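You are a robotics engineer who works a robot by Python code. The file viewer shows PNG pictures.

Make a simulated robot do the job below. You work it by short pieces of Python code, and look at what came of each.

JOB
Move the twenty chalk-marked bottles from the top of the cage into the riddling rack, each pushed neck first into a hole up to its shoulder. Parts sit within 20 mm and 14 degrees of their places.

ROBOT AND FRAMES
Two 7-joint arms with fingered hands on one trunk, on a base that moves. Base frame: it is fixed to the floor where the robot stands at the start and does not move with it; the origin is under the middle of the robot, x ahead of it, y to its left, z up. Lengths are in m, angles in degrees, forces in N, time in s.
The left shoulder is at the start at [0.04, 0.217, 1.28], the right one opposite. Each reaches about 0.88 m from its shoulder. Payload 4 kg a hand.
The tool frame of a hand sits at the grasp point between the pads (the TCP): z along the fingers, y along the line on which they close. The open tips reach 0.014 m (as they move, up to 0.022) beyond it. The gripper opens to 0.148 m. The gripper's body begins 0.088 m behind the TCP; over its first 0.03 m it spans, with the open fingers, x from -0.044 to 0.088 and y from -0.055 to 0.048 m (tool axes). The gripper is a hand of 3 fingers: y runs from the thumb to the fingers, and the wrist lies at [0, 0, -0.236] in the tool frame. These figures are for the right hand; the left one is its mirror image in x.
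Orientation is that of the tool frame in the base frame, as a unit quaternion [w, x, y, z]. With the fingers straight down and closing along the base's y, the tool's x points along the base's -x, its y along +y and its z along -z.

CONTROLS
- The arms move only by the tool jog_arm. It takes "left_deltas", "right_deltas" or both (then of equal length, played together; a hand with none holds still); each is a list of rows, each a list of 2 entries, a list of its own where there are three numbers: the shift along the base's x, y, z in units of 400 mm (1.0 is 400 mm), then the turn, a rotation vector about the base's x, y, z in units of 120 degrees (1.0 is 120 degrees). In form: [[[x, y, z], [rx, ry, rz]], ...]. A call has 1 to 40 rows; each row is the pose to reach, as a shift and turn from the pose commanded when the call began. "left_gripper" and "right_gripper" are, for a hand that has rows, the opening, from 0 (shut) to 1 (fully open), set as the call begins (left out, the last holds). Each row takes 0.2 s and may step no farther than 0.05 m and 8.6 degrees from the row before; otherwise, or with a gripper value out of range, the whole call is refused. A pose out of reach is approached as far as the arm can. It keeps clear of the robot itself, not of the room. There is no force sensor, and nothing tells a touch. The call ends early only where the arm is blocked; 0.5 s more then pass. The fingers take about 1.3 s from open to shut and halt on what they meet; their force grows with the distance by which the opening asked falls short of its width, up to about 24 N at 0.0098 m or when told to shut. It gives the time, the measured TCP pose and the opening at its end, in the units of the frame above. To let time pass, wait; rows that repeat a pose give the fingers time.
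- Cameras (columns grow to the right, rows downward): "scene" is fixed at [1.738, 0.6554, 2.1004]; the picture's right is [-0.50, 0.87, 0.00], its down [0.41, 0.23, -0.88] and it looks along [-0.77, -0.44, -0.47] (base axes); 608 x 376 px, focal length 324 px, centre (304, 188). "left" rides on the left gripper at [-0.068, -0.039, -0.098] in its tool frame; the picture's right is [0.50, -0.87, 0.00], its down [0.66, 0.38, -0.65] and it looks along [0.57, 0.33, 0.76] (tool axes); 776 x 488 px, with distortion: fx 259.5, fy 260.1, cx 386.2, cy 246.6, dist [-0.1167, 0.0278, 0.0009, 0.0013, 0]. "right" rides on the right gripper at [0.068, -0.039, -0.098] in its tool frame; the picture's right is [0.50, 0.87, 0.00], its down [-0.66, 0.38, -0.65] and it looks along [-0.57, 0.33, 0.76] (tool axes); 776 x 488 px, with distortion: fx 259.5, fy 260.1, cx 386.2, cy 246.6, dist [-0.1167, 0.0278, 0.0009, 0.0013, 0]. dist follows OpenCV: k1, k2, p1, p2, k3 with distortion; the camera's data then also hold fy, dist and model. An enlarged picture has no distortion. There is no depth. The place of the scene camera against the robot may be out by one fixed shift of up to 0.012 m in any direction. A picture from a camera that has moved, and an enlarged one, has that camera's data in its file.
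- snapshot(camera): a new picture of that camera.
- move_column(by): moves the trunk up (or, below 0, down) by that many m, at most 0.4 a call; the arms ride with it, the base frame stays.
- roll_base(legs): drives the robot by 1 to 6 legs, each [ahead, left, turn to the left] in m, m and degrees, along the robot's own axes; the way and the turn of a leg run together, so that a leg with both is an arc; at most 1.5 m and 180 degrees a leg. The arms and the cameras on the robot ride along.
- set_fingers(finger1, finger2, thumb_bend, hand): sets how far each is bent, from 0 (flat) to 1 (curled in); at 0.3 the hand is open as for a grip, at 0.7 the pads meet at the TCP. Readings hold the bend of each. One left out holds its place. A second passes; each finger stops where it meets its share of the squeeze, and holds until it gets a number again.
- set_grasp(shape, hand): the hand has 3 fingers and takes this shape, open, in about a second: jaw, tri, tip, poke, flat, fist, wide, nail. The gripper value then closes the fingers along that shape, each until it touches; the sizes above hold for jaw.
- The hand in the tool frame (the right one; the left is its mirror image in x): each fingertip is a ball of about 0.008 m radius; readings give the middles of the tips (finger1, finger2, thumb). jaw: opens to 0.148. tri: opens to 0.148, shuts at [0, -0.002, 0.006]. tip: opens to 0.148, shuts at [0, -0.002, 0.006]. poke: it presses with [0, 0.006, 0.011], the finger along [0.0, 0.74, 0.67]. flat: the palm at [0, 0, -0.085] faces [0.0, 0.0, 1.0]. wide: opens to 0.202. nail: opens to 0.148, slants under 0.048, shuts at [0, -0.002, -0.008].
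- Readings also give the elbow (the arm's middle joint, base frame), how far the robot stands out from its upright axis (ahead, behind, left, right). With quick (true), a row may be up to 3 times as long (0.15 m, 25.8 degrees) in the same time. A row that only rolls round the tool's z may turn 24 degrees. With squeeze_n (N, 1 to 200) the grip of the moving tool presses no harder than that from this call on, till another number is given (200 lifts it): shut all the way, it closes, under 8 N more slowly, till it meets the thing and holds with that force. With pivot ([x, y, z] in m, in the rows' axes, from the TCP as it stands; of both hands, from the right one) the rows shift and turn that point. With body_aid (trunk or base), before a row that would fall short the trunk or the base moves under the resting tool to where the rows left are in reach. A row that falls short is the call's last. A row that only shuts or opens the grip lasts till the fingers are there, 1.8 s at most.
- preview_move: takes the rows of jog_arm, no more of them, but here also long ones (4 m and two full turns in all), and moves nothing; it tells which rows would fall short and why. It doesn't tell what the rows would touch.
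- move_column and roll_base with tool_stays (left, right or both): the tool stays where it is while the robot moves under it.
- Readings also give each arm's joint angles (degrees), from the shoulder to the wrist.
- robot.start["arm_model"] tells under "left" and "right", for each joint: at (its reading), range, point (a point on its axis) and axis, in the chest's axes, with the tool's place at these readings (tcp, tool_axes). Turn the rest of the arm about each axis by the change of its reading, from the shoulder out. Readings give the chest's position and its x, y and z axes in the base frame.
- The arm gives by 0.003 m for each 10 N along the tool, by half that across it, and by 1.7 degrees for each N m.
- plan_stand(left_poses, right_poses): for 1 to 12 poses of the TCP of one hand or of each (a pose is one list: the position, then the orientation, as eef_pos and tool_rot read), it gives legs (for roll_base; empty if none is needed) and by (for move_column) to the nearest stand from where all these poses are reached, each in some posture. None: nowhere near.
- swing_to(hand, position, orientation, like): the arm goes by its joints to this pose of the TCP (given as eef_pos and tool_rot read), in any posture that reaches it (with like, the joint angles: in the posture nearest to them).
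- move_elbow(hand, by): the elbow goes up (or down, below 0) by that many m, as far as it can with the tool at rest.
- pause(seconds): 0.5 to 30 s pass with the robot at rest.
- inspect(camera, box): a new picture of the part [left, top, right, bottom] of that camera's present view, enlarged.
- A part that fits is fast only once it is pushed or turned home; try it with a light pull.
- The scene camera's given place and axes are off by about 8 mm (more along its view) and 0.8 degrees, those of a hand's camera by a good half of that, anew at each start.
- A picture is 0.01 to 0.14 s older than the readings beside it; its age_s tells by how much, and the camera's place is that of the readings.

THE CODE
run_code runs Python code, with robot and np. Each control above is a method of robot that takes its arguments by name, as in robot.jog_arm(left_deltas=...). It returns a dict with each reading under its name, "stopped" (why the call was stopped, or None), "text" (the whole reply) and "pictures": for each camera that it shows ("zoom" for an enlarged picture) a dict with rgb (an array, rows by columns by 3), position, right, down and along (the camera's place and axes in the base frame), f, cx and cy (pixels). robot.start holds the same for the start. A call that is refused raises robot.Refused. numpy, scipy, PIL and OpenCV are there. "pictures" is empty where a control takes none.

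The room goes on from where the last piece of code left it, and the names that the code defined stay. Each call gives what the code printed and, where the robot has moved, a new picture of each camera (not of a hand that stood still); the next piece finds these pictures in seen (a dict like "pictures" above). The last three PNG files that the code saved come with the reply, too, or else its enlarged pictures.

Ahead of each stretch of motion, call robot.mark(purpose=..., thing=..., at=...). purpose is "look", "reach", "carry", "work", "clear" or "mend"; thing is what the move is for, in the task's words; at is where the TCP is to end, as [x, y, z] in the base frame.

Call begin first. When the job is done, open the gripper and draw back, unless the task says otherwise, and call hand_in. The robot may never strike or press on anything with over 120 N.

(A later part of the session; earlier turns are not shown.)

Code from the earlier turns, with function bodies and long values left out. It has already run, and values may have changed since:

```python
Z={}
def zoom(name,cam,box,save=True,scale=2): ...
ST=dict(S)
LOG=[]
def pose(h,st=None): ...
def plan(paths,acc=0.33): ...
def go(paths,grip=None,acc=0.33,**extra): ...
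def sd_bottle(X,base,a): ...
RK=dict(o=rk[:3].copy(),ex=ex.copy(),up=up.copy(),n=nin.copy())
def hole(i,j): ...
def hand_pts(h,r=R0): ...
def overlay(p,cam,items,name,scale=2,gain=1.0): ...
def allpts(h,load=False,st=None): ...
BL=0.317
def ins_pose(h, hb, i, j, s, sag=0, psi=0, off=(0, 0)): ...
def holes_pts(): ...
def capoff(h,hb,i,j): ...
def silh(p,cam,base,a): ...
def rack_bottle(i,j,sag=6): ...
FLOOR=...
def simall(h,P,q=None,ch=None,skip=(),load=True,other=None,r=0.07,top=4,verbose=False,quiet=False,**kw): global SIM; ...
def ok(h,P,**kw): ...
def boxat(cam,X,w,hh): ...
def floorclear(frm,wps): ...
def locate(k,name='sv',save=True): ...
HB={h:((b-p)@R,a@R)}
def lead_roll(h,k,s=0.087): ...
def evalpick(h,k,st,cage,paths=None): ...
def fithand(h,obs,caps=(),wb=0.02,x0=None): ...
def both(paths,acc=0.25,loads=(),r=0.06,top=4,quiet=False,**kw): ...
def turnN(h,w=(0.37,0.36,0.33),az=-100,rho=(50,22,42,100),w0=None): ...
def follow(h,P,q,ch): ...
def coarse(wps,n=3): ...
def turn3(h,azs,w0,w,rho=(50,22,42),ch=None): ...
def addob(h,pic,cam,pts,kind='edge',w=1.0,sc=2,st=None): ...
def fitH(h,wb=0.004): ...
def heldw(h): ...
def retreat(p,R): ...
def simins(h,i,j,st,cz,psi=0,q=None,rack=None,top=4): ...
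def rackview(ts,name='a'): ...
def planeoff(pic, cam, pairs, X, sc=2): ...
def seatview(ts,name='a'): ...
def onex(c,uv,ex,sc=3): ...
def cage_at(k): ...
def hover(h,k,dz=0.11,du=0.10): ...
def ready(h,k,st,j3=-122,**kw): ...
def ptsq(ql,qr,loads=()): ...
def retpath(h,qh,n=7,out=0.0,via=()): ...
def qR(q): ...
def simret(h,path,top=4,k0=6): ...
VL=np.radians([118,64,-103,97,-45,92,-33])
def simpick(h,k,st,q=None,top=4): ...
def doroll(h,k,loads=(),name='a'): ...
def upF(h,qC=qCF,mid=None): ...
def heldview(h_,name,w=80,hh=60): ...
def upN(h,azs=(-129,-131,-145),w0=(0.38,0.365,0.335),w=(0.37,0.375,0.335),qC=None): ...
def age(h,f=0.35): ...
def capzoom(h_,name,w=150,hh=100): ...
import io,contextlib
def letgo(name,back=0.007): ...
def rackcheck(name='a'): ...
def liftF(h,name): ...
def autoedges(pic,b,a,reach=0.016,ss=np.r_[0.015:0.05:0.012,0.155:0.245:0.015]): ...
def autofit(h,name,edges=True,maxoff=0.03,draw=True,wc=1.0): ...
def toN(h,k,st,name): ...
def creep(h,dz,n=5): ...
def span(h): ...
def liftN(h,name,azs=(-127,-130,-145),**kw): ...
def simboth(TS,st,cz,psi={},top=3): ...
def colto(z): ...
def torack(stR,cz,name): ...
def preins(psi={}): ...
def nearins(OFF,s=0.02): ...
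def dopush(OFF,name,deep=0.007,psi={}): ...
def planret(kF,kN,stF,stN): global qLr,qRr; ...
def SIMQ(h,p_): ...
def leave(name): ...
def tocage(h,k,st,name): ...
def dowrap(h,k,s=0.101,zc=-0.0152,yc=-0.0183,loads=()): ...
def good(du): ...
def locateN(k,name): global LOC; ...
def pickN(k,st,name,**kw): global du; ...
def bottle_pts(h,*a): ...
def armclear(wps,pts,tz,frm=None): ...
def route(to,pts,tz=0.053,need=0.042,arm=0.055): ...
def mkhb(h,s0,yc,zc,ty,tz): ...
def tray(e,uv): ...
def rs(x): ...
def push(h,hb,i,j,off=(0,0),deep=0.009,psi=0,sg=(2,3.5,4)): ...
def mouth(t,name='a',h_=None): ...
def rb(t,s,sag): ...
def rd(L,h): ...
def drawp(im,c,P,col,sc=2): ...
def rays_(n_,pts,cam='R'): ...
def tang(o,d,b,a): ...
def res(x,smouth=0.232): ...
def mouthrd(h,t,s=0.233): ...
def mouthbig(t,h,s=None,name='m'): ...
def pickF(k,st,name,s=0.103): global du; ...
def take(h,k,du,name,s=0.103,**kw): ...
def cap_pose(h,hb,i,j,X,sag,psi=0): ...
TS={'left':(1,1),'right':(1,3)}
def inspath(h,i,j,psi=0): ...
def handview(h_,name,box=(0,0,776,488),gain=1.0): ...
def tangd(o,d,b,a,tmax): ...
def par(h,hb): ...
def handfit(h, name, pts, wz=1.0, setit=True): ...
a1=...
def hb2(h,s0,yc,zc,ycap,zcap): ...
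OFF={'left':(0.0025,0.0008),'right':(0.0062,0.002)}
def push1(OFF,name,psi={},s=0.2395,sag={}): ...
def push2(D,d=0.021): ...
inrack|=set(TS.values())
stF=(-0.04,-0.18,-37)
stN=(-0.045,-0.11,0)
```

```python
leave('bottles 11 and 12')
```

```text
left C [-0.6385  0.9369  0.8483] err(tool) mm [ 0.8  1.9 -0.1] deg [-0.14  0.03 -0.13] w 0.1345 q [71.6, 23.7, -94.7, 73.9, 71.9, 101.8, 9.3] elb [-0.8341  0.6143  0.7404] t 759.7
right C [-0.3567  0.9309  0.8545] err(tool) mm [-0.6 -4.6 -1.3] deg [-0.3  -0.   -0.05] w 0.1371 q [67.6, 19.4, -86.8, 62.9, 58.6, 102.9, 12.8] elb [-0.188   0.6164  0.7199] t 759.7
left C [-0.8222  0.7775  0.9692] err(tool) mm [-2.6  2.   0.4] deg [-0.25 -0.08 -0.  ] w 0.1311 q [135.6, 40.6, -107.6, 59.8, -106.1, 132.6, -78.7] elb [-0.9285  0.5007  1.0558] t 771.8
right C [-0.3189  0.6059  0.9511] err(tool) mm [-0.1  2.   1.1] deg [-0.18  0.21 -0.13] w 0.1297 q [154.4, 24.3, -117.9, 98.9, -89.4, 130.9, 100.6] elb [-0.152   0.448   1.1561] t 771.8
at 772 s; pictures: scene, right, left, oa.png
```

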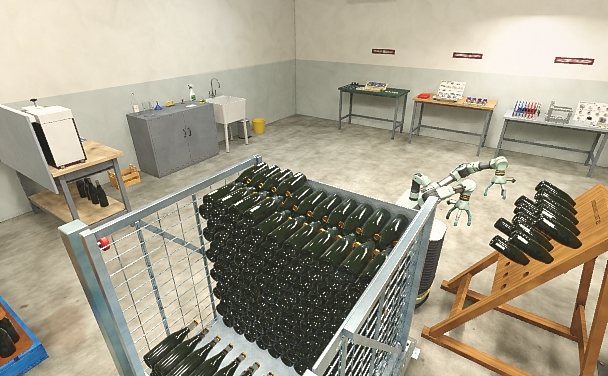

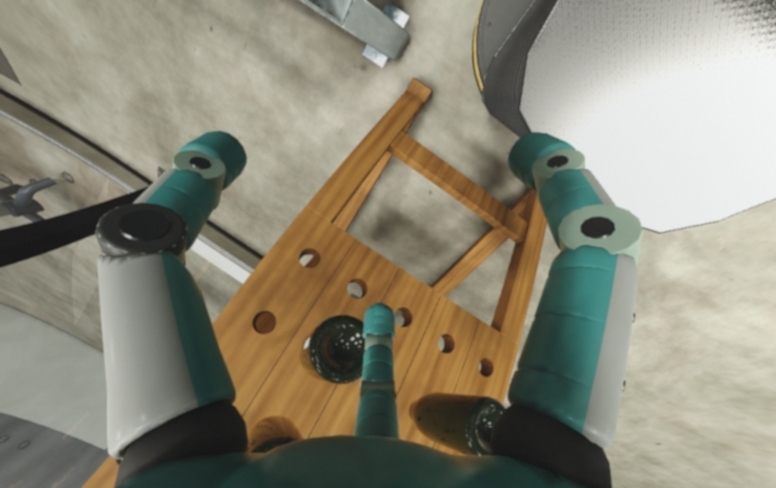

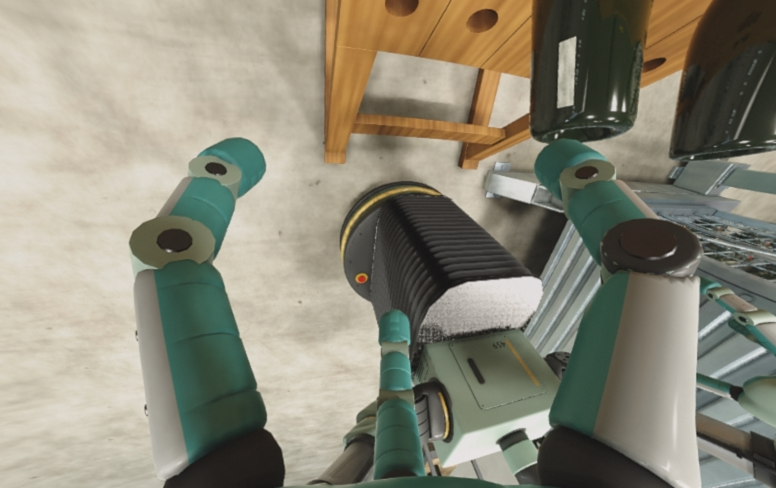

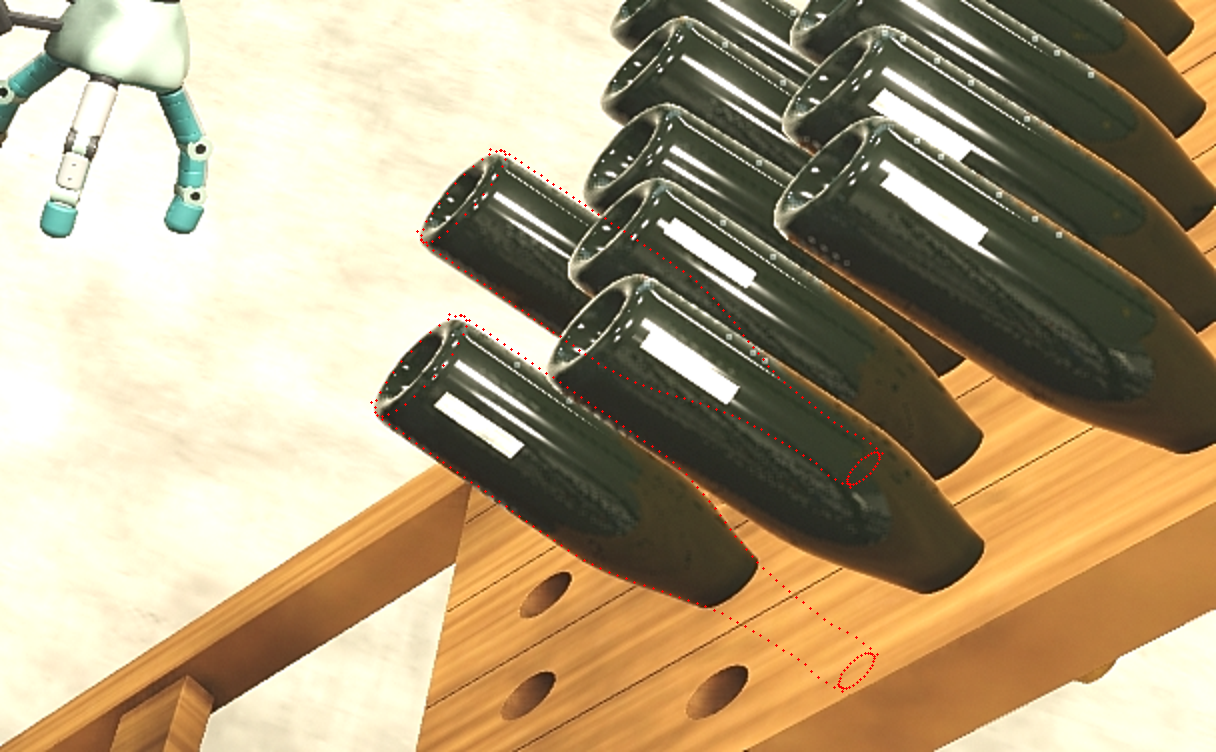

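```python
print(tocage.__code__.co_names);assert 'colto' in tocage.__code__.co_names
print(pickF(('F',3),stF,'bottle 13',s=0.102))
```

```text
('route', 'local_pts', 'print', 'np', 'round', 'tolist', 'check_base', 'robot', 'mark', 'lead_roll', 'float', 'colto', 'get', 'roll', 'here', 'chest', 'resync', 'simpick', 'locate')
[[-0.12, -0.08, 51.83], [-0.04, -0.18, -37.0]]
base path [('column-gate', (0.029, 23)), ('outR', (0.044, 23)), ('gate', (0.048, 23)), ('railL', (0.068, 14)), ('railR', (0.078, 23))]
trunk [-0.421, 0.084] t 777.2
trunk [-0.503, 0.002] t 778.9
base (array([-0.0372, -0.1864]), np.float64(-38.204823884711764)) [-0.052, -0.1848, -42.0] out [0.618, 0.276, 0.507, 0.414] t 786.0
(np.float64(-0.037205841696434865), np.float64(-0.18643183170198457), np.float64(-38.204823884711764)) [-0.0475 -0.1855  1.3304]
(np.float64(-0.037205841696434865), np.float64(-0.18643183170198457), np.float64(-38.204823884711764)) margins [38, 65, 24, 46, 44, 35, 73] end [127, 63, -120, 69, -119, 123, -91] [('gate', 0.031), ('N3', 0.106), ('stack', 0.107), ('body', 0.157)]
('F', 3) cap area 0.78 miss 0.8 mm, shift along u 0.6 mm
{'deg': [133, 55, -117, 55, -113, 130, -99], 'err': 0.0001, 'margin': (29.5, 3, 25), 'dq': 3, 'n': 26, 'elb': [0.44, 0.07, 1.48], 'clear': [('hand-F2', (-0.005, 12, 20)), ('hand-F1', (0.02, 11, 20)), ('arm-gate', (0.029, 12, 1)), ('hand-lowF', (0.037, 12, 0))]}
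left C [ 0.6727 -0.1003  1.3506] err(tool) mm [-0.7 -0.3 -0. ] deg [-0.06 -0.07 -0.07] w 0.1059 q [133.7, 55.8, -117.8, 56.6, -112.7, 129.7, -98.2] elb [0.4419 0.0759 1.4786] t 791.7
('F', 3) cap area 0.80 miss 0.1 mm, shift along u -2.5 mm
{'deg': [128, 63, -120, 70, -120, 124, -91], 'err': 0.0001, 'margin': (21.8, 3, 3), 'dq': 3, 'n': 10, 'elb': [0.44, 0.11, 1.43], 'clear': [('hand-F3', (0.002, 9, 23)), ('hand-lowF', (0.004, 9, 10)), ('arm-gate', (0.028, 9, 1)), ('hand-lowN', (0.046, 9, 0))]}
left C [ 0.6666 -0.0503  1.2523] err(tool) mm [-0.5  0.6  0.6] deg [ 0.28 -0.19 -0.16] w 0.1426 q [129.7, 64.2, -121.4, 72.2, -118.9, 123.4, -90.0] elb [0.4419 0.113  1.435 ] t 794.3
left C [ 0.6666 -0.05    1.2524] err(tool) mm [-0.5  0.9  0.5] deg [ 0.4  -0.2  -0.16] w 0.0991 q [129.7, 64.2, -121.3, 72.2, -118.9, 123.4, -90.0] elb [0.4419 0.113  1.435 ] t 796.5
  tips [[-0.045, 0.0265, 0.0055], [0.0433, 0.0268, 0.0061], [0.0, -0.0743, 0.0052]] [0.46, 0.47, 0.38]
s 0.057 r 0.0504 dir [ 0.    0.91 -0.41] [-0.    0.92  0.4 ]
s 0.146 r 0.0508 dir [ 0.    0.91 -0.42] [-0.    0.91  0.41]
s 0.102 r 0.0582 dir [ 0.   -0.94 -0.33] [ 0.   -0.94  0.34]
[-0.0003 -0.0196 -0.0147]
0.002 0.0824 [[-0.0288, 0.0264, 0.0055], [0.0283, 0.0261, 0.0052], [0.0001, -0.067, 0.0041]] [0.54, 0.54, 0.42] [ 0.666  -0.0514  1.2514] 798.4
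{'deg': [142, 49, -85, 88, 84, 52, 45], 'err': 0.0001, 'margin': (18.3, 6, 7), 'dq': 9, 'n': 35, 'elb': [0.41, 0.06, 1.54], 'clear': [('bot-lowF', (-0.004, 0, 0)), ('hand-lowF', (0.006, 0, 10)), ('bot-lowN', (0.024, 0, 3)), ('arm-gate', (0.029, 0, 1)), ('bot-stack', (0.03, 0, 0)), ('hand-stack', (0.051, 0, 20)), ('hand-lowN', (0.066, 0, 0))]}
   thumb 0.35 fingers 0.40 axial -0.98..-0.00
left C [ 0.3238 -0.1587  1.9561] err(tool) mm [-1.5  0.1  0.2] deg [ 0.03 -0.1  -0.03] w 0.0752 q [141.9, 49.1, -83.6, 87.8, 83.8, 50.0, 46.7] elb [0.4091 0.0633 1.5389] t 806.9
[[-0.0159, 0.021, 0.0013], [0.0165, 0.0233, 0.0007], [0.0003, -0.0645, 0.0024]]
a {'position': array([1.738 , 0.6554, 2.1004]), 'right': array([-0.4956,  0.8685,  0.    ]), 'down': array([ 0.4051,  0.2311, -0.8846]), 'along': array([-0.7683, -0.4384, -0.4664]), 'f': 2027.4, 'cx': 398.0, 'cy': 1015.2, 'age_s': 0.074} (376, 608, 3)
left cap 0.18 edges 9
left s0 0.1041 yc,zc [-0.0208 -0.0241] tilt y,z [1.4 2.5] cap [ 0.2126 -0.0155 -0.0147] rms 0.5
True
at 807 s; pictures: scene, right, left, o2.png, oa.png
```

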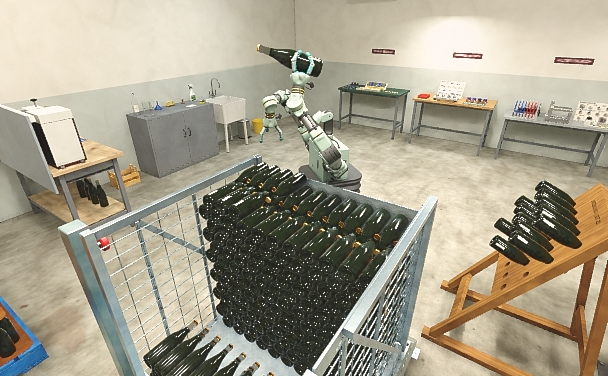

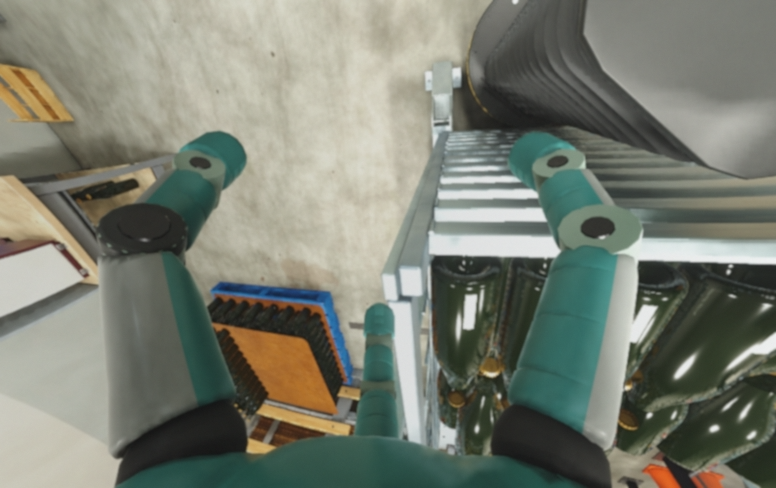

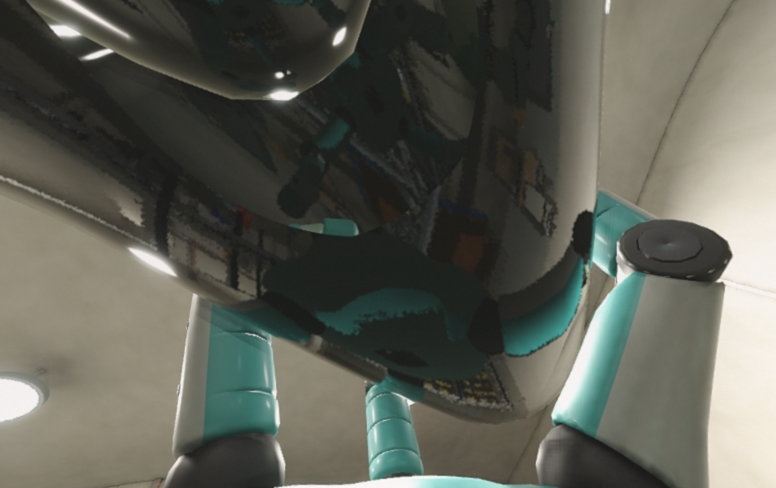

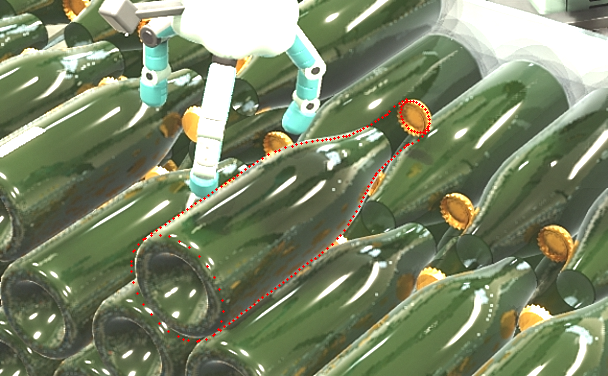

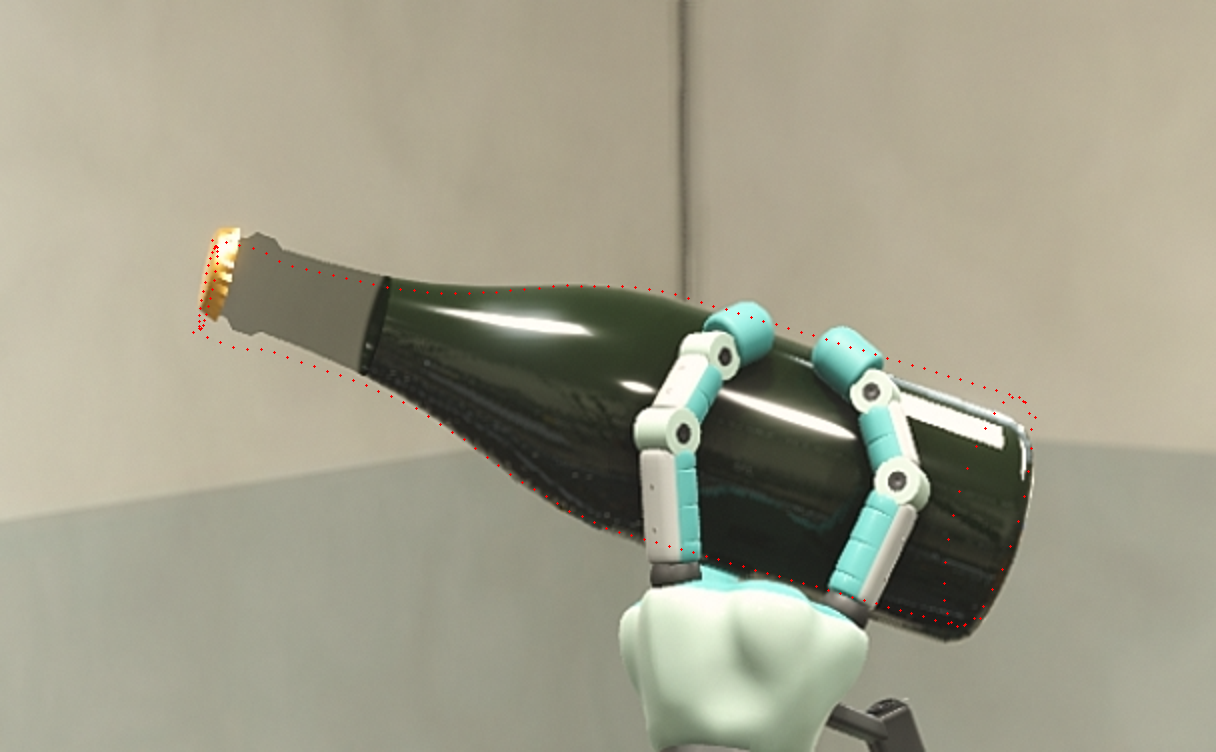

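```python
def good(du): return du is not None and abs(du)<0.011 and 0.5<LOC[0]<1.2 and LOC[1]<3.5
addob('left',Z['a'],'S',[(330,263),(310,346),(470,287),(420,410),(600,286),(560,508),(950,395),(900,626)],w=1.0);fitH('left')
print(pickN(('N',3),stN,'bottle 14'))
```

```text
left s0 0.1023 yc,zc [-0.0232 -0.0263] tilt y,z [2.1 4.6] cap [ 0.2138 -0.0154 -0.0091] rms 1.5
base path [('column-gate', (0.023, 4)), ('outR', (0.044, 0)), ('gate', (0.049, 0)), ('railR', (0.076, 0)), ('N0', (0.1, 2))]
base (array([-0.0458, -0.107 ]), np.float64(-0.02785139269081298)) [-0.0545, -0.1032, -4.0] out [0.439, 0.276, 0.545, 0.416] t 810.0
(np.float64(-0.045760425075597216), np.float64(-0.10703481525360464), np.float64(-0.02785139269081298))
(np.float64(-0.045760425075597216), np.float64(-0.10703481525360464), np.float64(-0.02785139269081298)) margins [22, 33, 31, 31, 71, 40, 26] end [122, 12, -102, 103, -88, 95, 146] [('body', 0.073), ('N2', 0.117), ('N1', 0.117), ('gate', 0.124)]
left cap 0.52 edges 0
left s0 0.1029 yc,zc [-0.0248 -0.0257] tilt y,z [1.9 4.5] cap [ 0.2133 -0.0178 -0.009 ] rms 1.9
('N', 3) cap area 0.72 miss 0.1 mm, shift along u 1.8 mm
{'deg': [137, 11, -106, 95, -86, 116, 126], 'err': 0.0001, 'margin': (17.0, 1, 0), 'dq': 4, 'n': 25, 'elb': [0.25, -0.36, 1.59], 'clear': [('hand-N2', (-0.005, 11, 20)), ('hand-N1', (0.02, 10, 20)), ('hand-gate', (0.033, 10, 0)), ('hand-lowN', (0.035, 10, 0))]}
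right C [ 0.3414 -0.1464  1.3503] err(tool) mm [-0.4  1.   0. ] deg [ 0.29  0.15 -0.09] w 0.1053 q [137.5, 10.4, -105.7, 95.4, -85.7, 116.2, 126.5] elb [ 0.2435 -0.3635  1.5968] t 816.4
('N', 3) cap area 0.97 miss 4.5 mm, shift along u 5.4 mm
('N', 3) face [201.8 261.6] area 0.67 miss 0.0 du 5.6
{'deg': [122, 12, -102, 102, -89, 96, 145], 'err': 0.0, 'margin': (27.4, 7, 9), 'dq': 3, 'n': 10, 'elb': [0.3, -0.37, 1.52], 'clear': [('hand-N3', (0.001, 9, 23)), ('hand-lowN', (0.002, 9, 0)), ('hand-gate', (0.033, 7, 0)), ('hand-lowF', (0.043, 9, 10))]}
right C [ 0.3613 -0.0976  1.2528] err(tool) mm [-0.9  1.7 -1.1] deg [ 0.18  0.15 -0.18] w 0.1424 q [122.3, 12.1, -101.2, 102.7, -89.1, 96.0, 145.7] elb [ 0.3019 -0.3716  1.5219] t 819.6
right C [ 0.3614 -0.0976  1.2533] err(tool) mm [-1.   1.8 -1.6] deg [ 0.06  0.16 -0.18] w 0.0985 q [122.3, 12.2, -101.1, 102.6, -89.0, 96.0, 145.7] elb [ 0.3019 -0.3716  1.5219] t 822.3
  tips [[0.0434, 0.0247, 0.0068], [-0.0441, 0.0263, 0.0063], [0.0004, -0.0748, 0.0045]] [0.48, 0.47, 0.38]
s 0.059 r 0.0484 dir [ 0.    0.9  -0.43] [-0.    0.9   0.43]
s 0.147 r 0.0498 dir [-0.    0.91 -0.41] [-0.    0.91  0.41]
s 0.102 r 0.0588 dir [-0.   -0.95 -0.32] [ 0.   -0.95  0.32]
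[ 0.0007 -0.0191 -0.0141]
0.002 0.0831 [[0.0284, 0.0264, 0.0044], [-0.0291, 0.0264, 0.0048], [-0.0001, -0.0656, 0.005]] [0.54, 0.54, 0.43] [ 0.3609 -0.1004  1.2523] 824.1
right C [ 0.3622 -0.0995  1.2751] err(tool) mm [ 0.3 -0.2 -1.4] deg [-0.39  0.17 -0.18] w 0.0827 q [124.5, 12.5, -100.3, 100.6, -87.5, 98.4, 142.7] elb [ 0.2934 -0.3744  1.5332] t 825.4
span 0.0918
{'deg': [134, 56, -84, 90, 83, 48, 52], 'err': 0.0, 'margin': (23.8, 6, 16), 'dq': 10, 'n': 37, 'elb': [0.16, -0.61, 1.5], 'clear': [('bot-gate', (0.003, 0, 0)), ('bot-lowN', (0.02, 0, 0)), ('hand-lowN', (0.033, 0, 20)), ('bot-lowF', (0.05, 0, 3)), ('bot-stack', (0.058, 0, 0))]}
   thumb 0.54 fingers -0.01 axial -0.00..0.90
right C [ 0.2974 -0.3965  1.9084] err(tool) mm [ 0.  -0.4  1.4] deg [-0.01 -0.13  0.12] w 0.0763 q [133.8, 55.5, -82.8, 90.7, 83.7, 46.8, 51.4] elb [ 0.1569 -0.6124  1.4956] t 834.5
[[0.0163, 0.0206, 0.0006], [-0.0146, 0.0212, 0.0], [0.0003, -0.0652, 0.004]]
right cap 0.9 edges 0
right s0 0.1023 yc,zc [-0.0195 -0.0172] tilt y,z [-0.4 -2.9] cap [-0.2144 -0.021  -0.028 ] rms 0.1
True
at 835 s; pictures: scene, right, left, o2.png, oa.png
```

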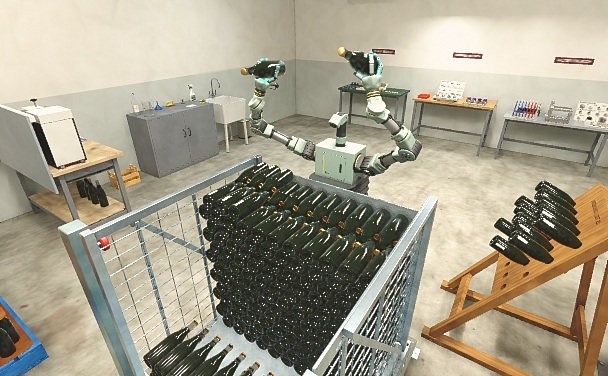

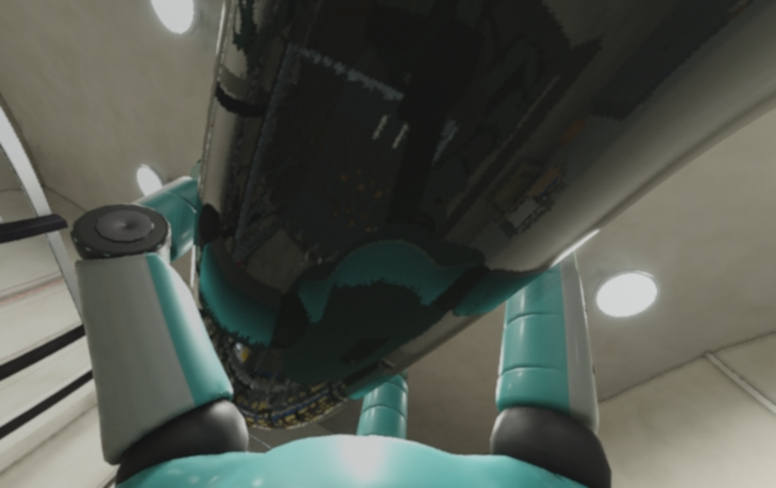

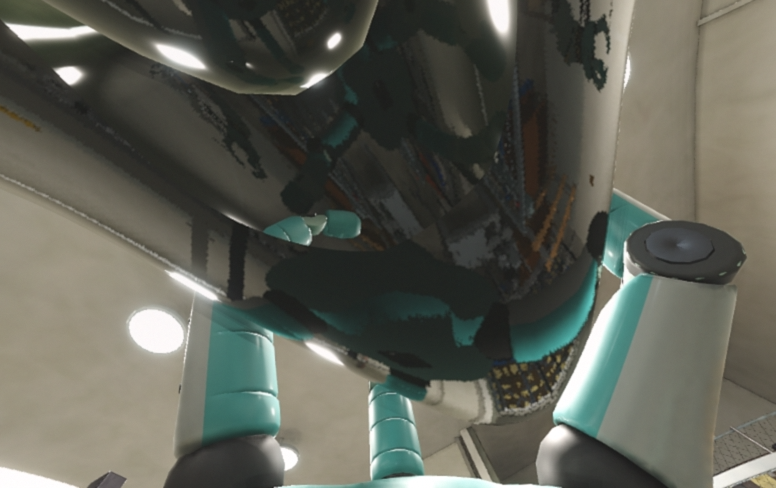

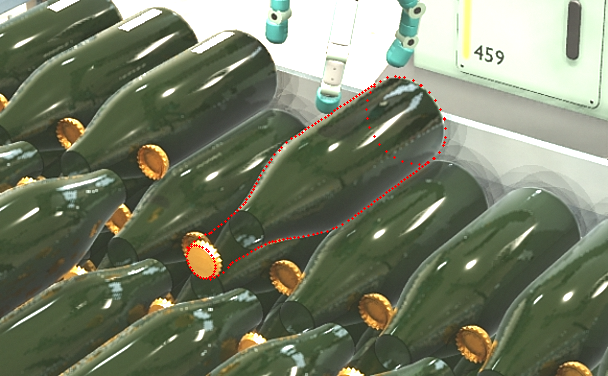

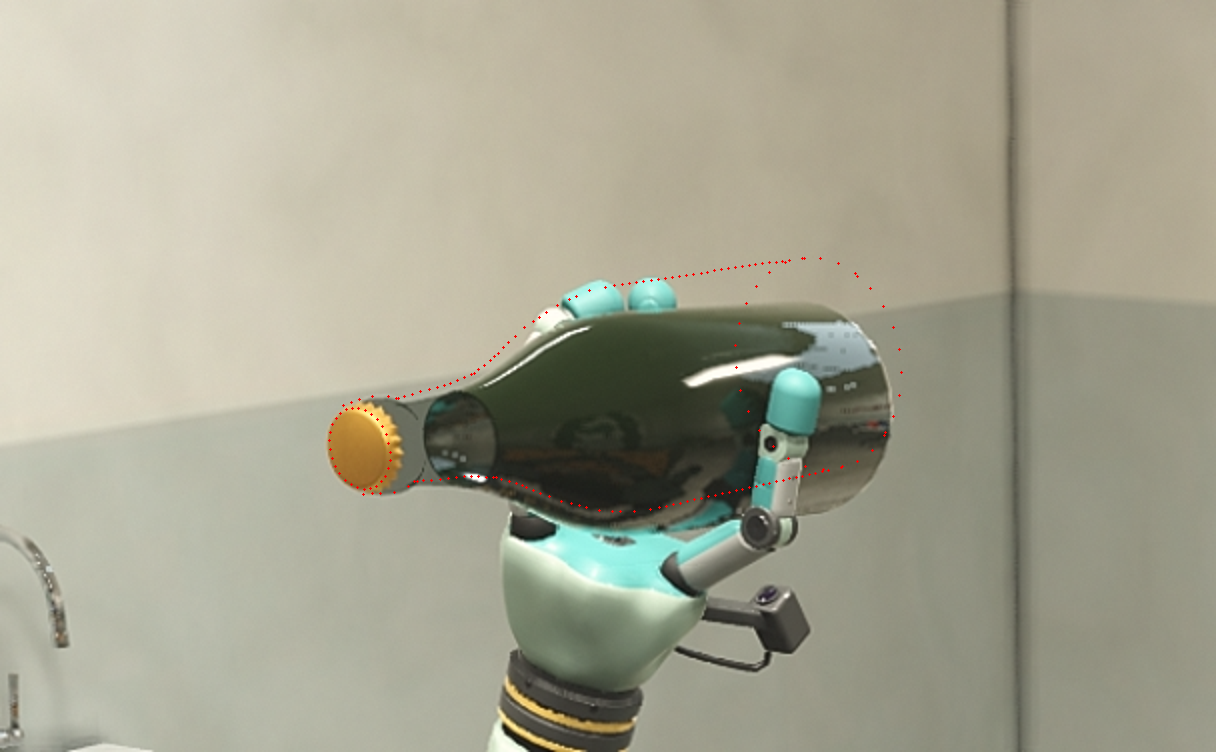

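```python
addob('right',Z['a'],'S',[(620,313),(700,309),(790,303),(650,529),(720,524),(825,512),(430,398),(440,485),(510,352),(550,515)],w=0.7);fitH('right')
for TS,sts in(({'left':(1,2),'right':(1,4)},((-0.37,0.245,90),(-0.42,0.245,90),(-0.46,0.25,86))),({'left':(1,0),'right':(1,2)},((-0.63,0.245,90),(-0.57,0.25,92)))):
    for st in sts:
        try: simboth(TS,st,0.85,top=4);print('   floor',floorclear(st,[st]) if False else '')
        except Exception as e: print(st,'ERR',e)
```

```text
right s0 0.1029 yc,zc [-0.0199 -0.0302] tilt y,z [-0.2  0.6] cap [-0.214  -0.0205 -0.0278] rms 0.6
(-0.37, 0.245, 90) 0.85 left err 0.0001 m (15.9, 4, 7) seat [73, 20, -99, 61, 70, 106, 18] [('hand-r11', 0.007), ('hand-r13', 0.021), ('hand-board', 0.033), ('arm-board', 0.049)] [(0.038, 'bot-r13'), (0.042, 'bot-r11')]
(-0.37, 0.245, 90) 0.85 right err 0.0001 m (18.8, 4, 6) seat [71, 16, -94, 54, 64, 106, 18] [('hand-r13', 0.016), ('arm-gate', 0.019), ('arm-railL', 0.021), ('hand-board', 0.034)] [(0.047, 'bot-r13'), (0.05, 'bot-r24')]
   floor 
(-0.42, 0.245, 90) 0.85 left err 0.0001 m (17.8, 4, 7) seat [72, 14, -98, 57, 70, 106, 15] [('hand-r11', 0.007), ('hand-r13', 0.021), ('hand-board', 0.033), ('arm-board', 0.049)] [(0.038, 'bot-r13'), (0.042, 'bot-r11')]
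(-0.42, 0.245, 90) 0.85 right err 0.0001 m (17.9, 4, 6) seat [71, 21, -95, 56, 64, 106, 22] [('hand-r13', 0.016), ('hand-board', 0.034), ('arm-board', 0.036), ('arm-railL', 0.061)] [(0.047, 'bot-r13'), (0.049, 'bot-r24')]
   floor 
(-0.46, 0.25, 86) 0.85 left err 0.0001 m (16.3, 4, 7) seat [72, 15, -97, 62, 69, 108, 8] [('hand-r11', 0.007), ('hand-r13', 0.021), ('hand-board', 0.033), ('arm-board', 0.049)] [(0.038, 'bot-r13'), (0.042, 'bot-r11')]
(-0.46, 0.25, 86) 0.85 right err 0.0001 m (20.5, 4, 6) seat [72, 19, -96, 51, 64, 105, 29] [('hand-r13', 0.016), ('hand-board', 0.034), ('arm-board', 0.036), ('hand-r24', 0.064)] [(0.047, 'bot-r13'), (0.049, 'bot-r24')]
   floor 
(-0.63, 0.245, 90) 0.85 left err 0.0001 m (16.2, 4, 7) seat [73, 19, -99, 60, 70, 106, 17] [('hand-r11', 0.021), ('hand-board', 0.033), ('arm-board', 0.049), ('hand-r20', 0.067)] [(0.038, 'bot-r11'), (0.051, 'bot-r20')]
(-0.63, 0.245, 90) 0.85 right err 0.0001 m (18.5, 4, 6) seat [71, 17, -94, 54, 64, 106, 19] [('hand-r13', 0.006), ('hand-r11', 0.016), ('hand-board', 0.034), ('arm-board', 0.036)] [(0.034, 'bot-r13'), (0.047, 'bot-r11')]
   floor 
(-0.57, 0.25, 92) 0.85 left err 0.0001 m (16.0, 4, 7) seat [73, 23, -101, 61, 70, 106, 23] [('hand-r11', 0.021), ('hand-board', 0.033), ('arm-board', 0.049), ('hand-r20', 0.067)] [(0.038, 'bot-r11'), (0.051, 'bot-r20')]
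(-0.57, 0.25, 92) 0.85 right err 0.0001 m (18.5, 4, 6) seat [70, 13, -93, 55, 63, 107, 12] [('hand-r13', 0.006), ('hand-r11', 0.016), ('hand-board', 0.034), ('arm-board', 0.036)] [(0.034, 'bot-r13'), (0.047, 'bot-r11')]
   floor 
at 835 s; pictures: none, as the robot has not moved
```

```python
print(np.round(hand_pts('right',0.055)[:10],3)); print(np.round(hand_pts('right',0.075)[:10],3))
print(SIM['clear'])
def handgap(h,t,r,sv=(0.35,0.3,0.26,0.22),psi=0,dx=0):
    H=hand_pts(h,r);out=[]
    for s in sv:
        p,R=ins_pose(h,HB[h],*t,s,sag=3,psi=psi,off=(dx,0));X=p+H[:,:3]@R.T;o=[]
        for dj in(-1,1):
            d=sd_bottle(X,*rack_bottle(t[0],t[1]+dj))-H[:,3];o.append((round(float(d.min()),3),int(d.argmin())))
        out.append(o)
    return out
for r_ in(0.05,0.055,0.065,0.075): print(r_,handgap('right',(1,2),r_))
print(hole(1,2)-hole(1,1))
```

```text
[[ 0.048  0.027  0.006  0.008]
 [ 0.053  0.03  -0.006  0.009]
 [ 0.058  0.033 -0.017  0.009]
 [ 0.06   0.035 -0.028  0.01 ]
 [ 0.062  0.036 -0.039  0.01 ]
 [ 0.064  0.037 -0.05   0.012]
 [ 0.054  0.031 -0.062  0.012]
 [ 0.045  0.026 -0.073  0.012]
 [ 0.027  0.015 -0.1    0.019]
 [ 0.027  0.015 -0.118  0.019]]
[[ 0.065  0.037  0.006  0.008]
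 [ 0.064  0.037 -0.006  0.009]
 [ 0.063  0.036 -0.017  0.009]
 [ 0.062  0.036 -0.028  0.01 ]
 [ 0.06   0.035 -0.039  0.01 ]
 [ 0.059  0.034 -0.05   0.012]
 [ 0.051  0.029 -0.062  0.012]
 [ 0.043  0.025 -0.073  0.012]
 [ 0.027  0.015 -0.1    0.019]
 [ 0.027  0.015 -0.118  0.019]]
[('hand-r13', (0.006, 12, 15)), ('hand-r11', (0.016, 14, 25)), ('hand-board', (0.034, 17, 15)), ('arm-board', (0.036, 17, 9))]
0.05 [[(0.025, 25), (0.013, 15)], [(0.014, 25), (0.013, 15)], [(0.015, 25), (0.014, 15)], [(0.015, 25), (0.013, 5)]]
0.055 [[(0.027, 25), (0.013, 15)], [(0.016, 25), (0.014, 15)], [(0.016, 25), (0.014, 15)], [(0.017, 25), (0.014, 5)]]
0.065 [[(0.029, 25), (0.015, 15)], [(0.019, 25), (0.015, 15)], [(0.019, 25), (0.015, 5)], [(0.02, 25), (0.015, 5)]]
0.075 [[(0.032, 25), (0.017, 15)], [(0.022, 23), (0.017, 15)], [(0.022, 23), (0.017, 5)], [(0.021, 23), (0.017, 5)]]
[ 0.1247 -0.0085  0.    ]
at 835 s; pictures: none, as the robot has not moved
```

```python
HBs=dict(HB);ir0=set(inrack)
HB['left']=mkhb('left',0.103,-0.0175,-0.026,0.5,4)
try:
    inrack|={(1,2),(1,4)}
    for TS,sts in(({'left':(1,0),'right':(0,2)},((-0.6,0.245,90),(-0.6,0.21,90))),):
        for st in sts: simboth(TS,st,0.835,top=4)
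    inrack|={(1,0),(0,2)}
    for TS,sts in(({'left':(0,1),'right':(0,3)},((-0.5,0.245,90),(-0.5,0.21,90),(-0.5,0.18,90))),):
        for st in sts: simboth(TS,st,0.835,top=4)
    inrack|={(0,1),(0,3)}
    for TS,sts in(({'left':(0,0),'right':(0,4)},((-0.5,0.21,90),(-0.5,0.18,90))),):
        for st in sts: simboth(TS,st,0.835,top=4)
finally:
    inrack.clear();inrack|=ir0;HB['right']=HBs['right']
print(FLOOR)
for st in((-0.42,0.245,90),(-0.44,0.245,90)): print(st,floorclear((-0.48,0.24,20),[st]))
```

```text
(-0.6, 0.245, 90) 0.835 left err 0.0001 m (15.1, 4, 7) seat [74, 22, -99, 63, 70, 105, 17] [('hand-r11', 0.014), ('hand-board', 0.034), ('arm-board', 0.048), ('hand-r20', 0.068)] [(0.038, 'bot-r11'), (0.053, 'bot-r20')]
(-0.6, 0.245, 90) 0.835 right err 0.0 m (9.6, 4, 5) seat [57, 16, -95, 59, 46, 123, 4] [('hand-board', 0.034), ('hand-body', 0.047), ('hand-r12', 0.064), ('hand-r13', 0.077)] [(0.049, 'bot-body'), (0.049, 'bot-r12')]
(-0.6, 0.21, 90) 0.835 left err 0.0001 m (22.3, 4, 7) seat [75, 15, -100, 47, 73, 102, 28] [('hand-r11', 0.014), ('hand-board', 0.034), ('arm-board', 0.048), ('hand-r20', 0.068)] [(0.038, 'bot-r11'), (0.051, 'bot-r20')]
(-0.6, 0.21, 90) 0.835 right err 0.0001 m (15.0, 4, 4) seat [59, 10, -96, 43, 51, 121, 14] [('hand-board', 0.034), ('hand-r12', 0.064), ('hand-r13', 0.077), ('hand-body', 0.081)] [(0.049, 'bot-r12'), (0.061, 'bot-board')]
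(-0.5, 0.245, 90) 0.835 left err 0.0001 m (6.1, 4, 5) seat [59, 20, -100, 65, 51, 124, 3] [('hand-r02', 0.014), ('hand-board', 0.034), ('hand-body', 0.038), ('hand-r11', 0.068)] [(0.038, 'bot-r02'), (0.05, 'bot-r11')]
(-0.5, 0.245, 90) 0.835 right err 0.0 m (9.4, 4, 5) seat [57, 19, -96, 60, 46, 123, 5] [('hand-r02', 0.016), ('hand-board', 0.034), ('hand-body', 0.053), ('hand-r13', 0.064)] [(0.047, 'bot-r02'), (0.049, 'bot-body')]
(-0.5, 0.21, 90) 0.835 left err 0.0001 m (11.9, 4, 4) seat [60, 15, -102, 52, 56, 122, 12] [('hand-r02', 0.014), ('hand-board', 0.034), ('hand-r11', 0.068), ('hand-body', 0.071)] [(0.038, 'bot-r02'), (0.05, 'bot-r11')]
(-0.5, 0.21, 90) 0.835 right err 0.0001 m (15.2, 4, 4) seat [59, 13, -97, 46, 51, 122, 15] [('hand-r02', 0.016), ('hand-board', 0.034), ('hand-r13', 0.064), ('hand-r14', 0.077)] [(0.047, 'bot-r02'), (0.049, 'bot-r13')]
(-0.5, 0.18, 90) 0.835 left err 0.0001 m (16.2, 4, 4) seat [61, 8, -103, 36, 61, 118, 24] [('hand-r02', 0.014), ('hand-board', 0.034), ('hand-r11', 0.068), ('hand-r10', 0.089)] [(0.038, 'bot-r02'), (0.051, 'bot-r11')]
(-0.5, 0.18, 90) 0.835 right err 0.0001 m (19.9, 4, 4) seat [59, 3, -98, 23, 56, 119, 30] [('hand-r02', 0.016), ('hand-board', 0.034), ('hand-r13', 0.064), ('hand-r14', 0.077)] [(0.047, 'bot-r02'), (0.049, 'bot-r13')]
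(-0.5, 0.21, 90) 0.835 left err 0.0001 m (15.3, 4, 4) seat [64, 26, -111, 53, 59, 128, 20] [('hand-r01', 0.014), ('hand-board', 0.034), ('arm-board', 0.048), ('hand-r10', 0.068)] [(0.038, 'bot-r01'), (0.05, 'bot-r10')]
(-0.5, 0.21, 90) 0.835 right err 0.0001 m (19.1, 4, 4) seat [62, 24, -105, 47, 55, 128, 23] [('hand-r03', 0.016), ('hand-board', 0.034), ('arm-board', 0.036), ('hand-r14', 0.064)] [(0.047, 'bot-r03'), (0.049, 'bot-r14')]
(-0.5, 0.18, 90) 0.835 left err 0.0001 m (19.5, 4, 4) seat [63, 20, -111, 38, 65, 123, 32] [('hand-r01', 0.014), ('hand-board', 0.034), ('arm-board', 0.048), ('hand-r10', 0.068)] [(0.038, 'bot-r01'), (0.051, 'bot-r10')]
(-0.5, 0.18, 90) 0.835 right err 0.0001 m (23.4, 4, 17) seat [61, 16, -105, 26, 61, 122, 38] [('hand-r03', 0.016), ('hand-board', 0.034), ('arm-board', 0.036), ('hand-r14', 0.064)] [(0.047, 'bot-r03'), (0.049, 'bot-r14')]
{'footR': ([-0.238, 0.562], [-0.16, 1.6]), 'footL': ([-0.835, 0.562], [-0.757, 1.6]), 'bar': ([-0.8, 0.69], [-0.2, 0.8]), 'outL': ([-0.075, 0.455], [1.4, 0.57]), 'outR': ([-0.075, -0.6], [1.4, -0.5])}
(-0.42, 0.245, 90) (np.float64(0.08953112042615469), np.float64(0.3441221559540839))
(-0.44, 0.245, 90) (np.float64(0.09988961145527825), np.float64(0.32293196763067483))
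at 835 s; pictures: none, as the robot has not moved
```

```python
TS={'left':(1,2),'right':(1,4)};stR=(-0.425,0.238,90);simboth(TS,stR,0.85)
torack(stR,0.85,'bottles 13 and 14')
```

```text
(-0.425, 0.238, 90) 0.85 left err 0.0001 m (20.1, 4, 7) seat [72, 11, -98, 53, 70, 105, 16] [('hand-r13', 0.014), ('hand-r11', 0.015), ('hand-board', 0.034)] [(0.038, 'bot-r13'), (0.042, 'bot-r11')]
(-0.425, 0.238, 90) 0.85 right err 0.0001 m (19.4, 4, 6) seat [71, 20, -96, 53, 64, 106, 24] [('hand-r13', 0.016), ('hand-board', 0.034), ('arm-board', 0.036)] [(0.047, 'bot-r13'), (0.049, 'bot-r24')]
[[-0.4, 0.2, 13.47], [-0.42, 0.24, 90.0]]
base path [('column-gate', (0.06, 0)), ('footR', (0.097, 21)), ('railR', (0.12, 0)), ('outL', (0.121, 8)), ('railL', (0.141, 23))]
base (array([-0.4302,  0.2381]), np.float64(90.54632812200752)) [-0.4112, 0.2615, 86.6] out [0.426, 0.276, 0.544, 0.571] t 841.5
trunk [-0.105, 0.401] t 847.0
trunk [-0.021, 0.484] t 848.8
(np.float64(-0.4298667211572142), np.float64(0.23527750697388838), np.float64(90.54634055617227))
right cap 0.14 edges 10
right s0 0.1009 yc,zc [-0.0194 -0.0307] tilt y,z [0. 0.] cap [-0.2161 -0.0193 -0.0306] rms 1.4
left cap 0.33 edges 13
left s0 0.1016 yc,zc [-0.0253 -0.026 ] tilt y,z [2.3 3.9] cap [ 0.2148 -0.0168 -0.0114] rms 1.1
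at 849 s; pictures: scene, right, left, oa.png, ob.png
```

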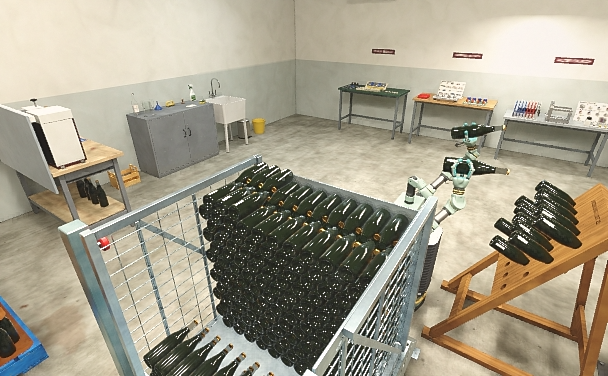

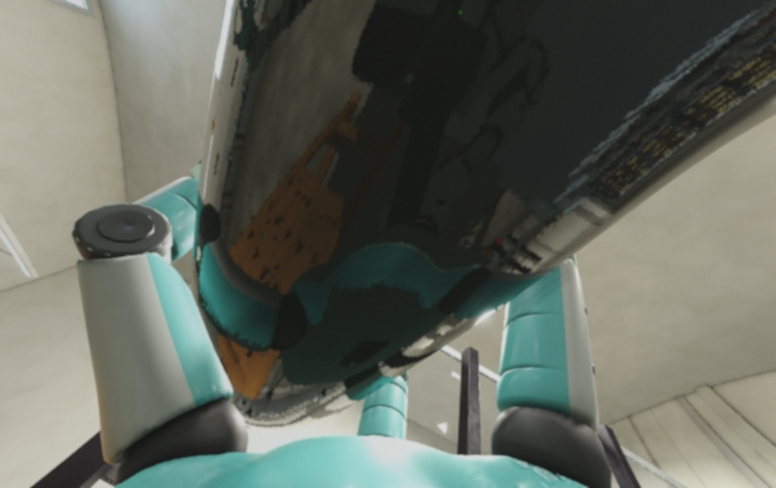

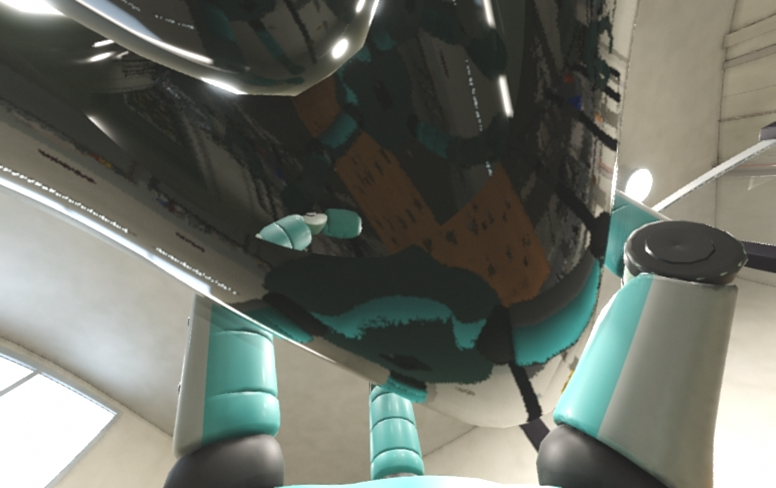

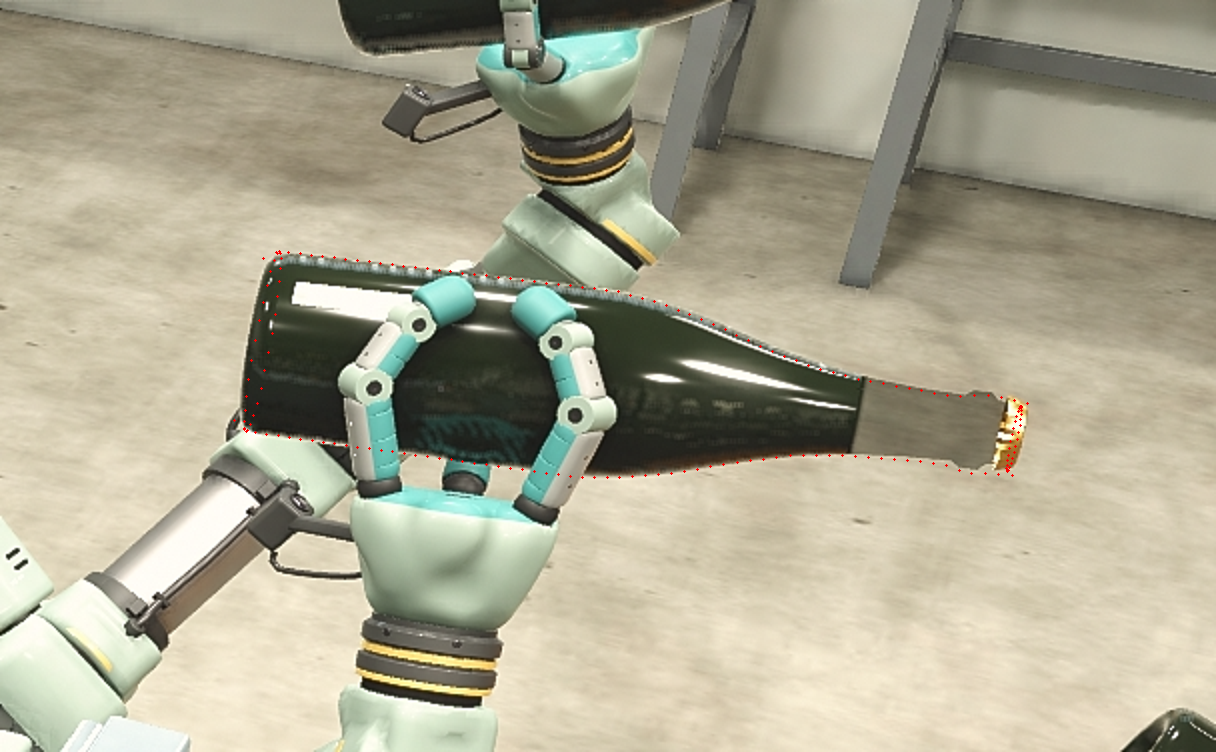

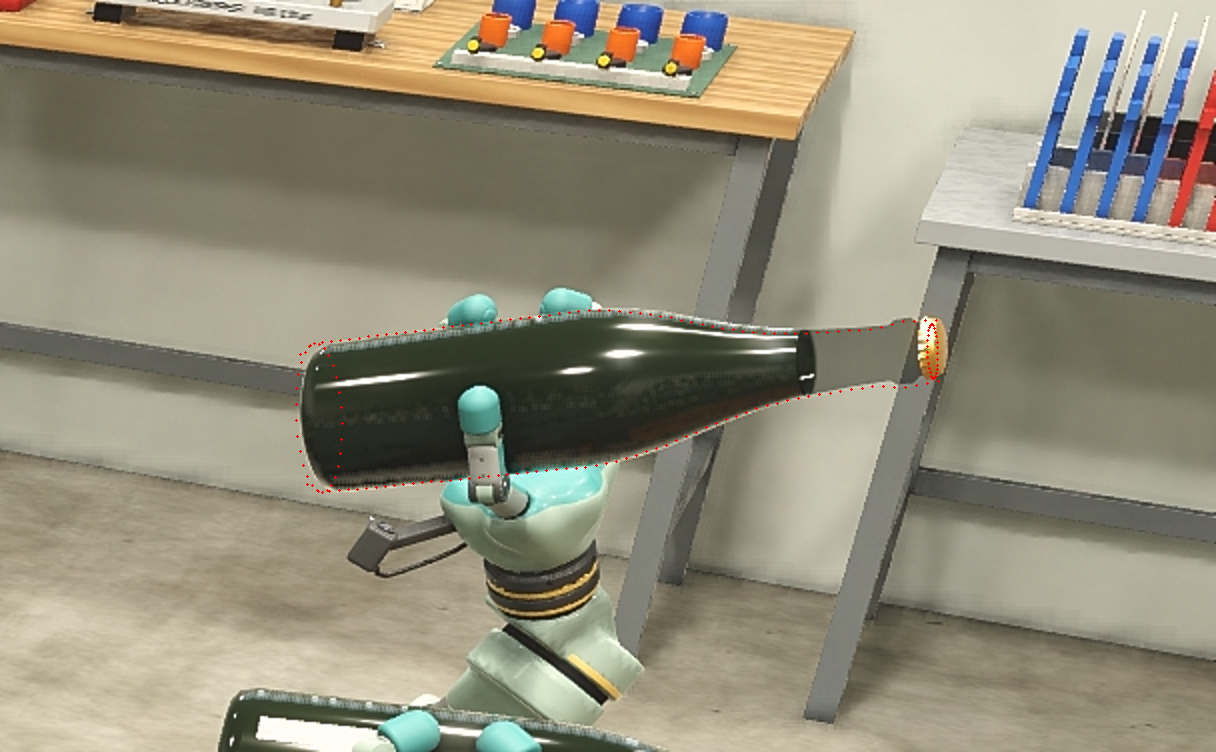

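```python
HB['left']=mkhb('left',0.101,-0.016,-0.0285,1.0,5.6);HB['right']=hb2('right',0.1015,-0.016,-0.029,-0.0195,-0.029)
robot.mark(purpose='carry',thing='bottles 13 and 14',at=[float(x) for x in inspath('right',*TS['right'])[-1][0]])
def preins2(psi={}):
    paths={h_:inspath(h_,*t,psi.get(h_,0)) for h_,t in TS.items()};P=plan(paths,0.25);X={}
    for h_ in P: simall(h_,P[h_],load=True,r=0.055,quiet=True,cage=());X[h_]=SIM['X']
    for h_ in P:
        o='left' if h_=='right' else 'right';ok(h_,P[h_],load=True,r=0.055,cage=(),top=3,other=X.get(o) or allpts(o));assert SIM['clear'][0][1][0]>0.018 and SIM['margin'][0]>8
    r=go(paths,acc=0.25);look3()
def look3():
    with contextlib.redirect_stdout(io.StringIO()):
        X=np.mean([hole(*t) for t in TS.values()],0)-0.14*RK['n'];zoom('a','scene',boxat('scene',X,84,54),save=False)
    overlay(Z['a'],'S',[(silh(Z['a'],'S',*heldw(h_)),(255,0,0)) for h_ in TS]+[(holes_pts(),(0,255,255))],'oa',gain=1.2,scale=2)
    if 'left' in TS: handview('left','d',(150,130,700,476),1.3)
    if 'right' in TS: handview('right','e',(120,130,670,476),1.3)
    for h_,t in TS.items(): capoff(h_,HB[h_],*t)
preins2()
```

```text
{'deg': [73, 24, -90, 99, 74, 103, -16], 'err': 0.0001, 'margin': (19.5, 4, 13), 'dq': 10, 'n': 24, 'elb': [-0.77, 0.6, 0.75], 'clear': [('hand-r11', (0.021, 23, 5)), ('hand-r13', (0.025, 23, 25)), ('bot-board', (0.026, 23, 7))]}
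{'deg': [72, 40, -89, 100, 67, 101, -3], 'err': 0.0, 'margin': (19.7, 4, 12), 'dq': 8, 'n': 24, 'elb': [-0.0, 0.56, 0.76], 'clear': [('bot-board', (0.026, 23, 7)), ('hand-r13', (0.028, 23, 25)), ('bot-r13', (0.045, 23, 2))]}
left C [-0.5168  0.8344  0.9171] err(tool) mm [1.8 2.1 0.9] deg [-0.3   0.07  0.32] w 0.0757 q [72.3, 25.0, -88.1, 100.3, 73.9, 101.4, -16.5] elb [-0.7763  0.6021  0.7476] t 855.3
right C [-0.2277  0.8327  0.9178] err(tool) mm [-2.9  0.5 -0.7] deg [ 0.11 -0.19 -0.22] w 0.0766 q [70.6, 40.5, -86.7, 101.0, 67.4, 99.6, -3.4] elb [-0.0024  0.5597  0.7505] t 855.3
cap vs hole mm (right, up, in) [ -1.2   1.3 -30.1] axis deg [-0.3  1.9]
cap vs hole mm (right, up, in) [  7.9  -0.  -29. ] axis deg [0.2 1.8]
at 855 s; pictures: scene, right, left, oa.png, od.png, oe.png
```

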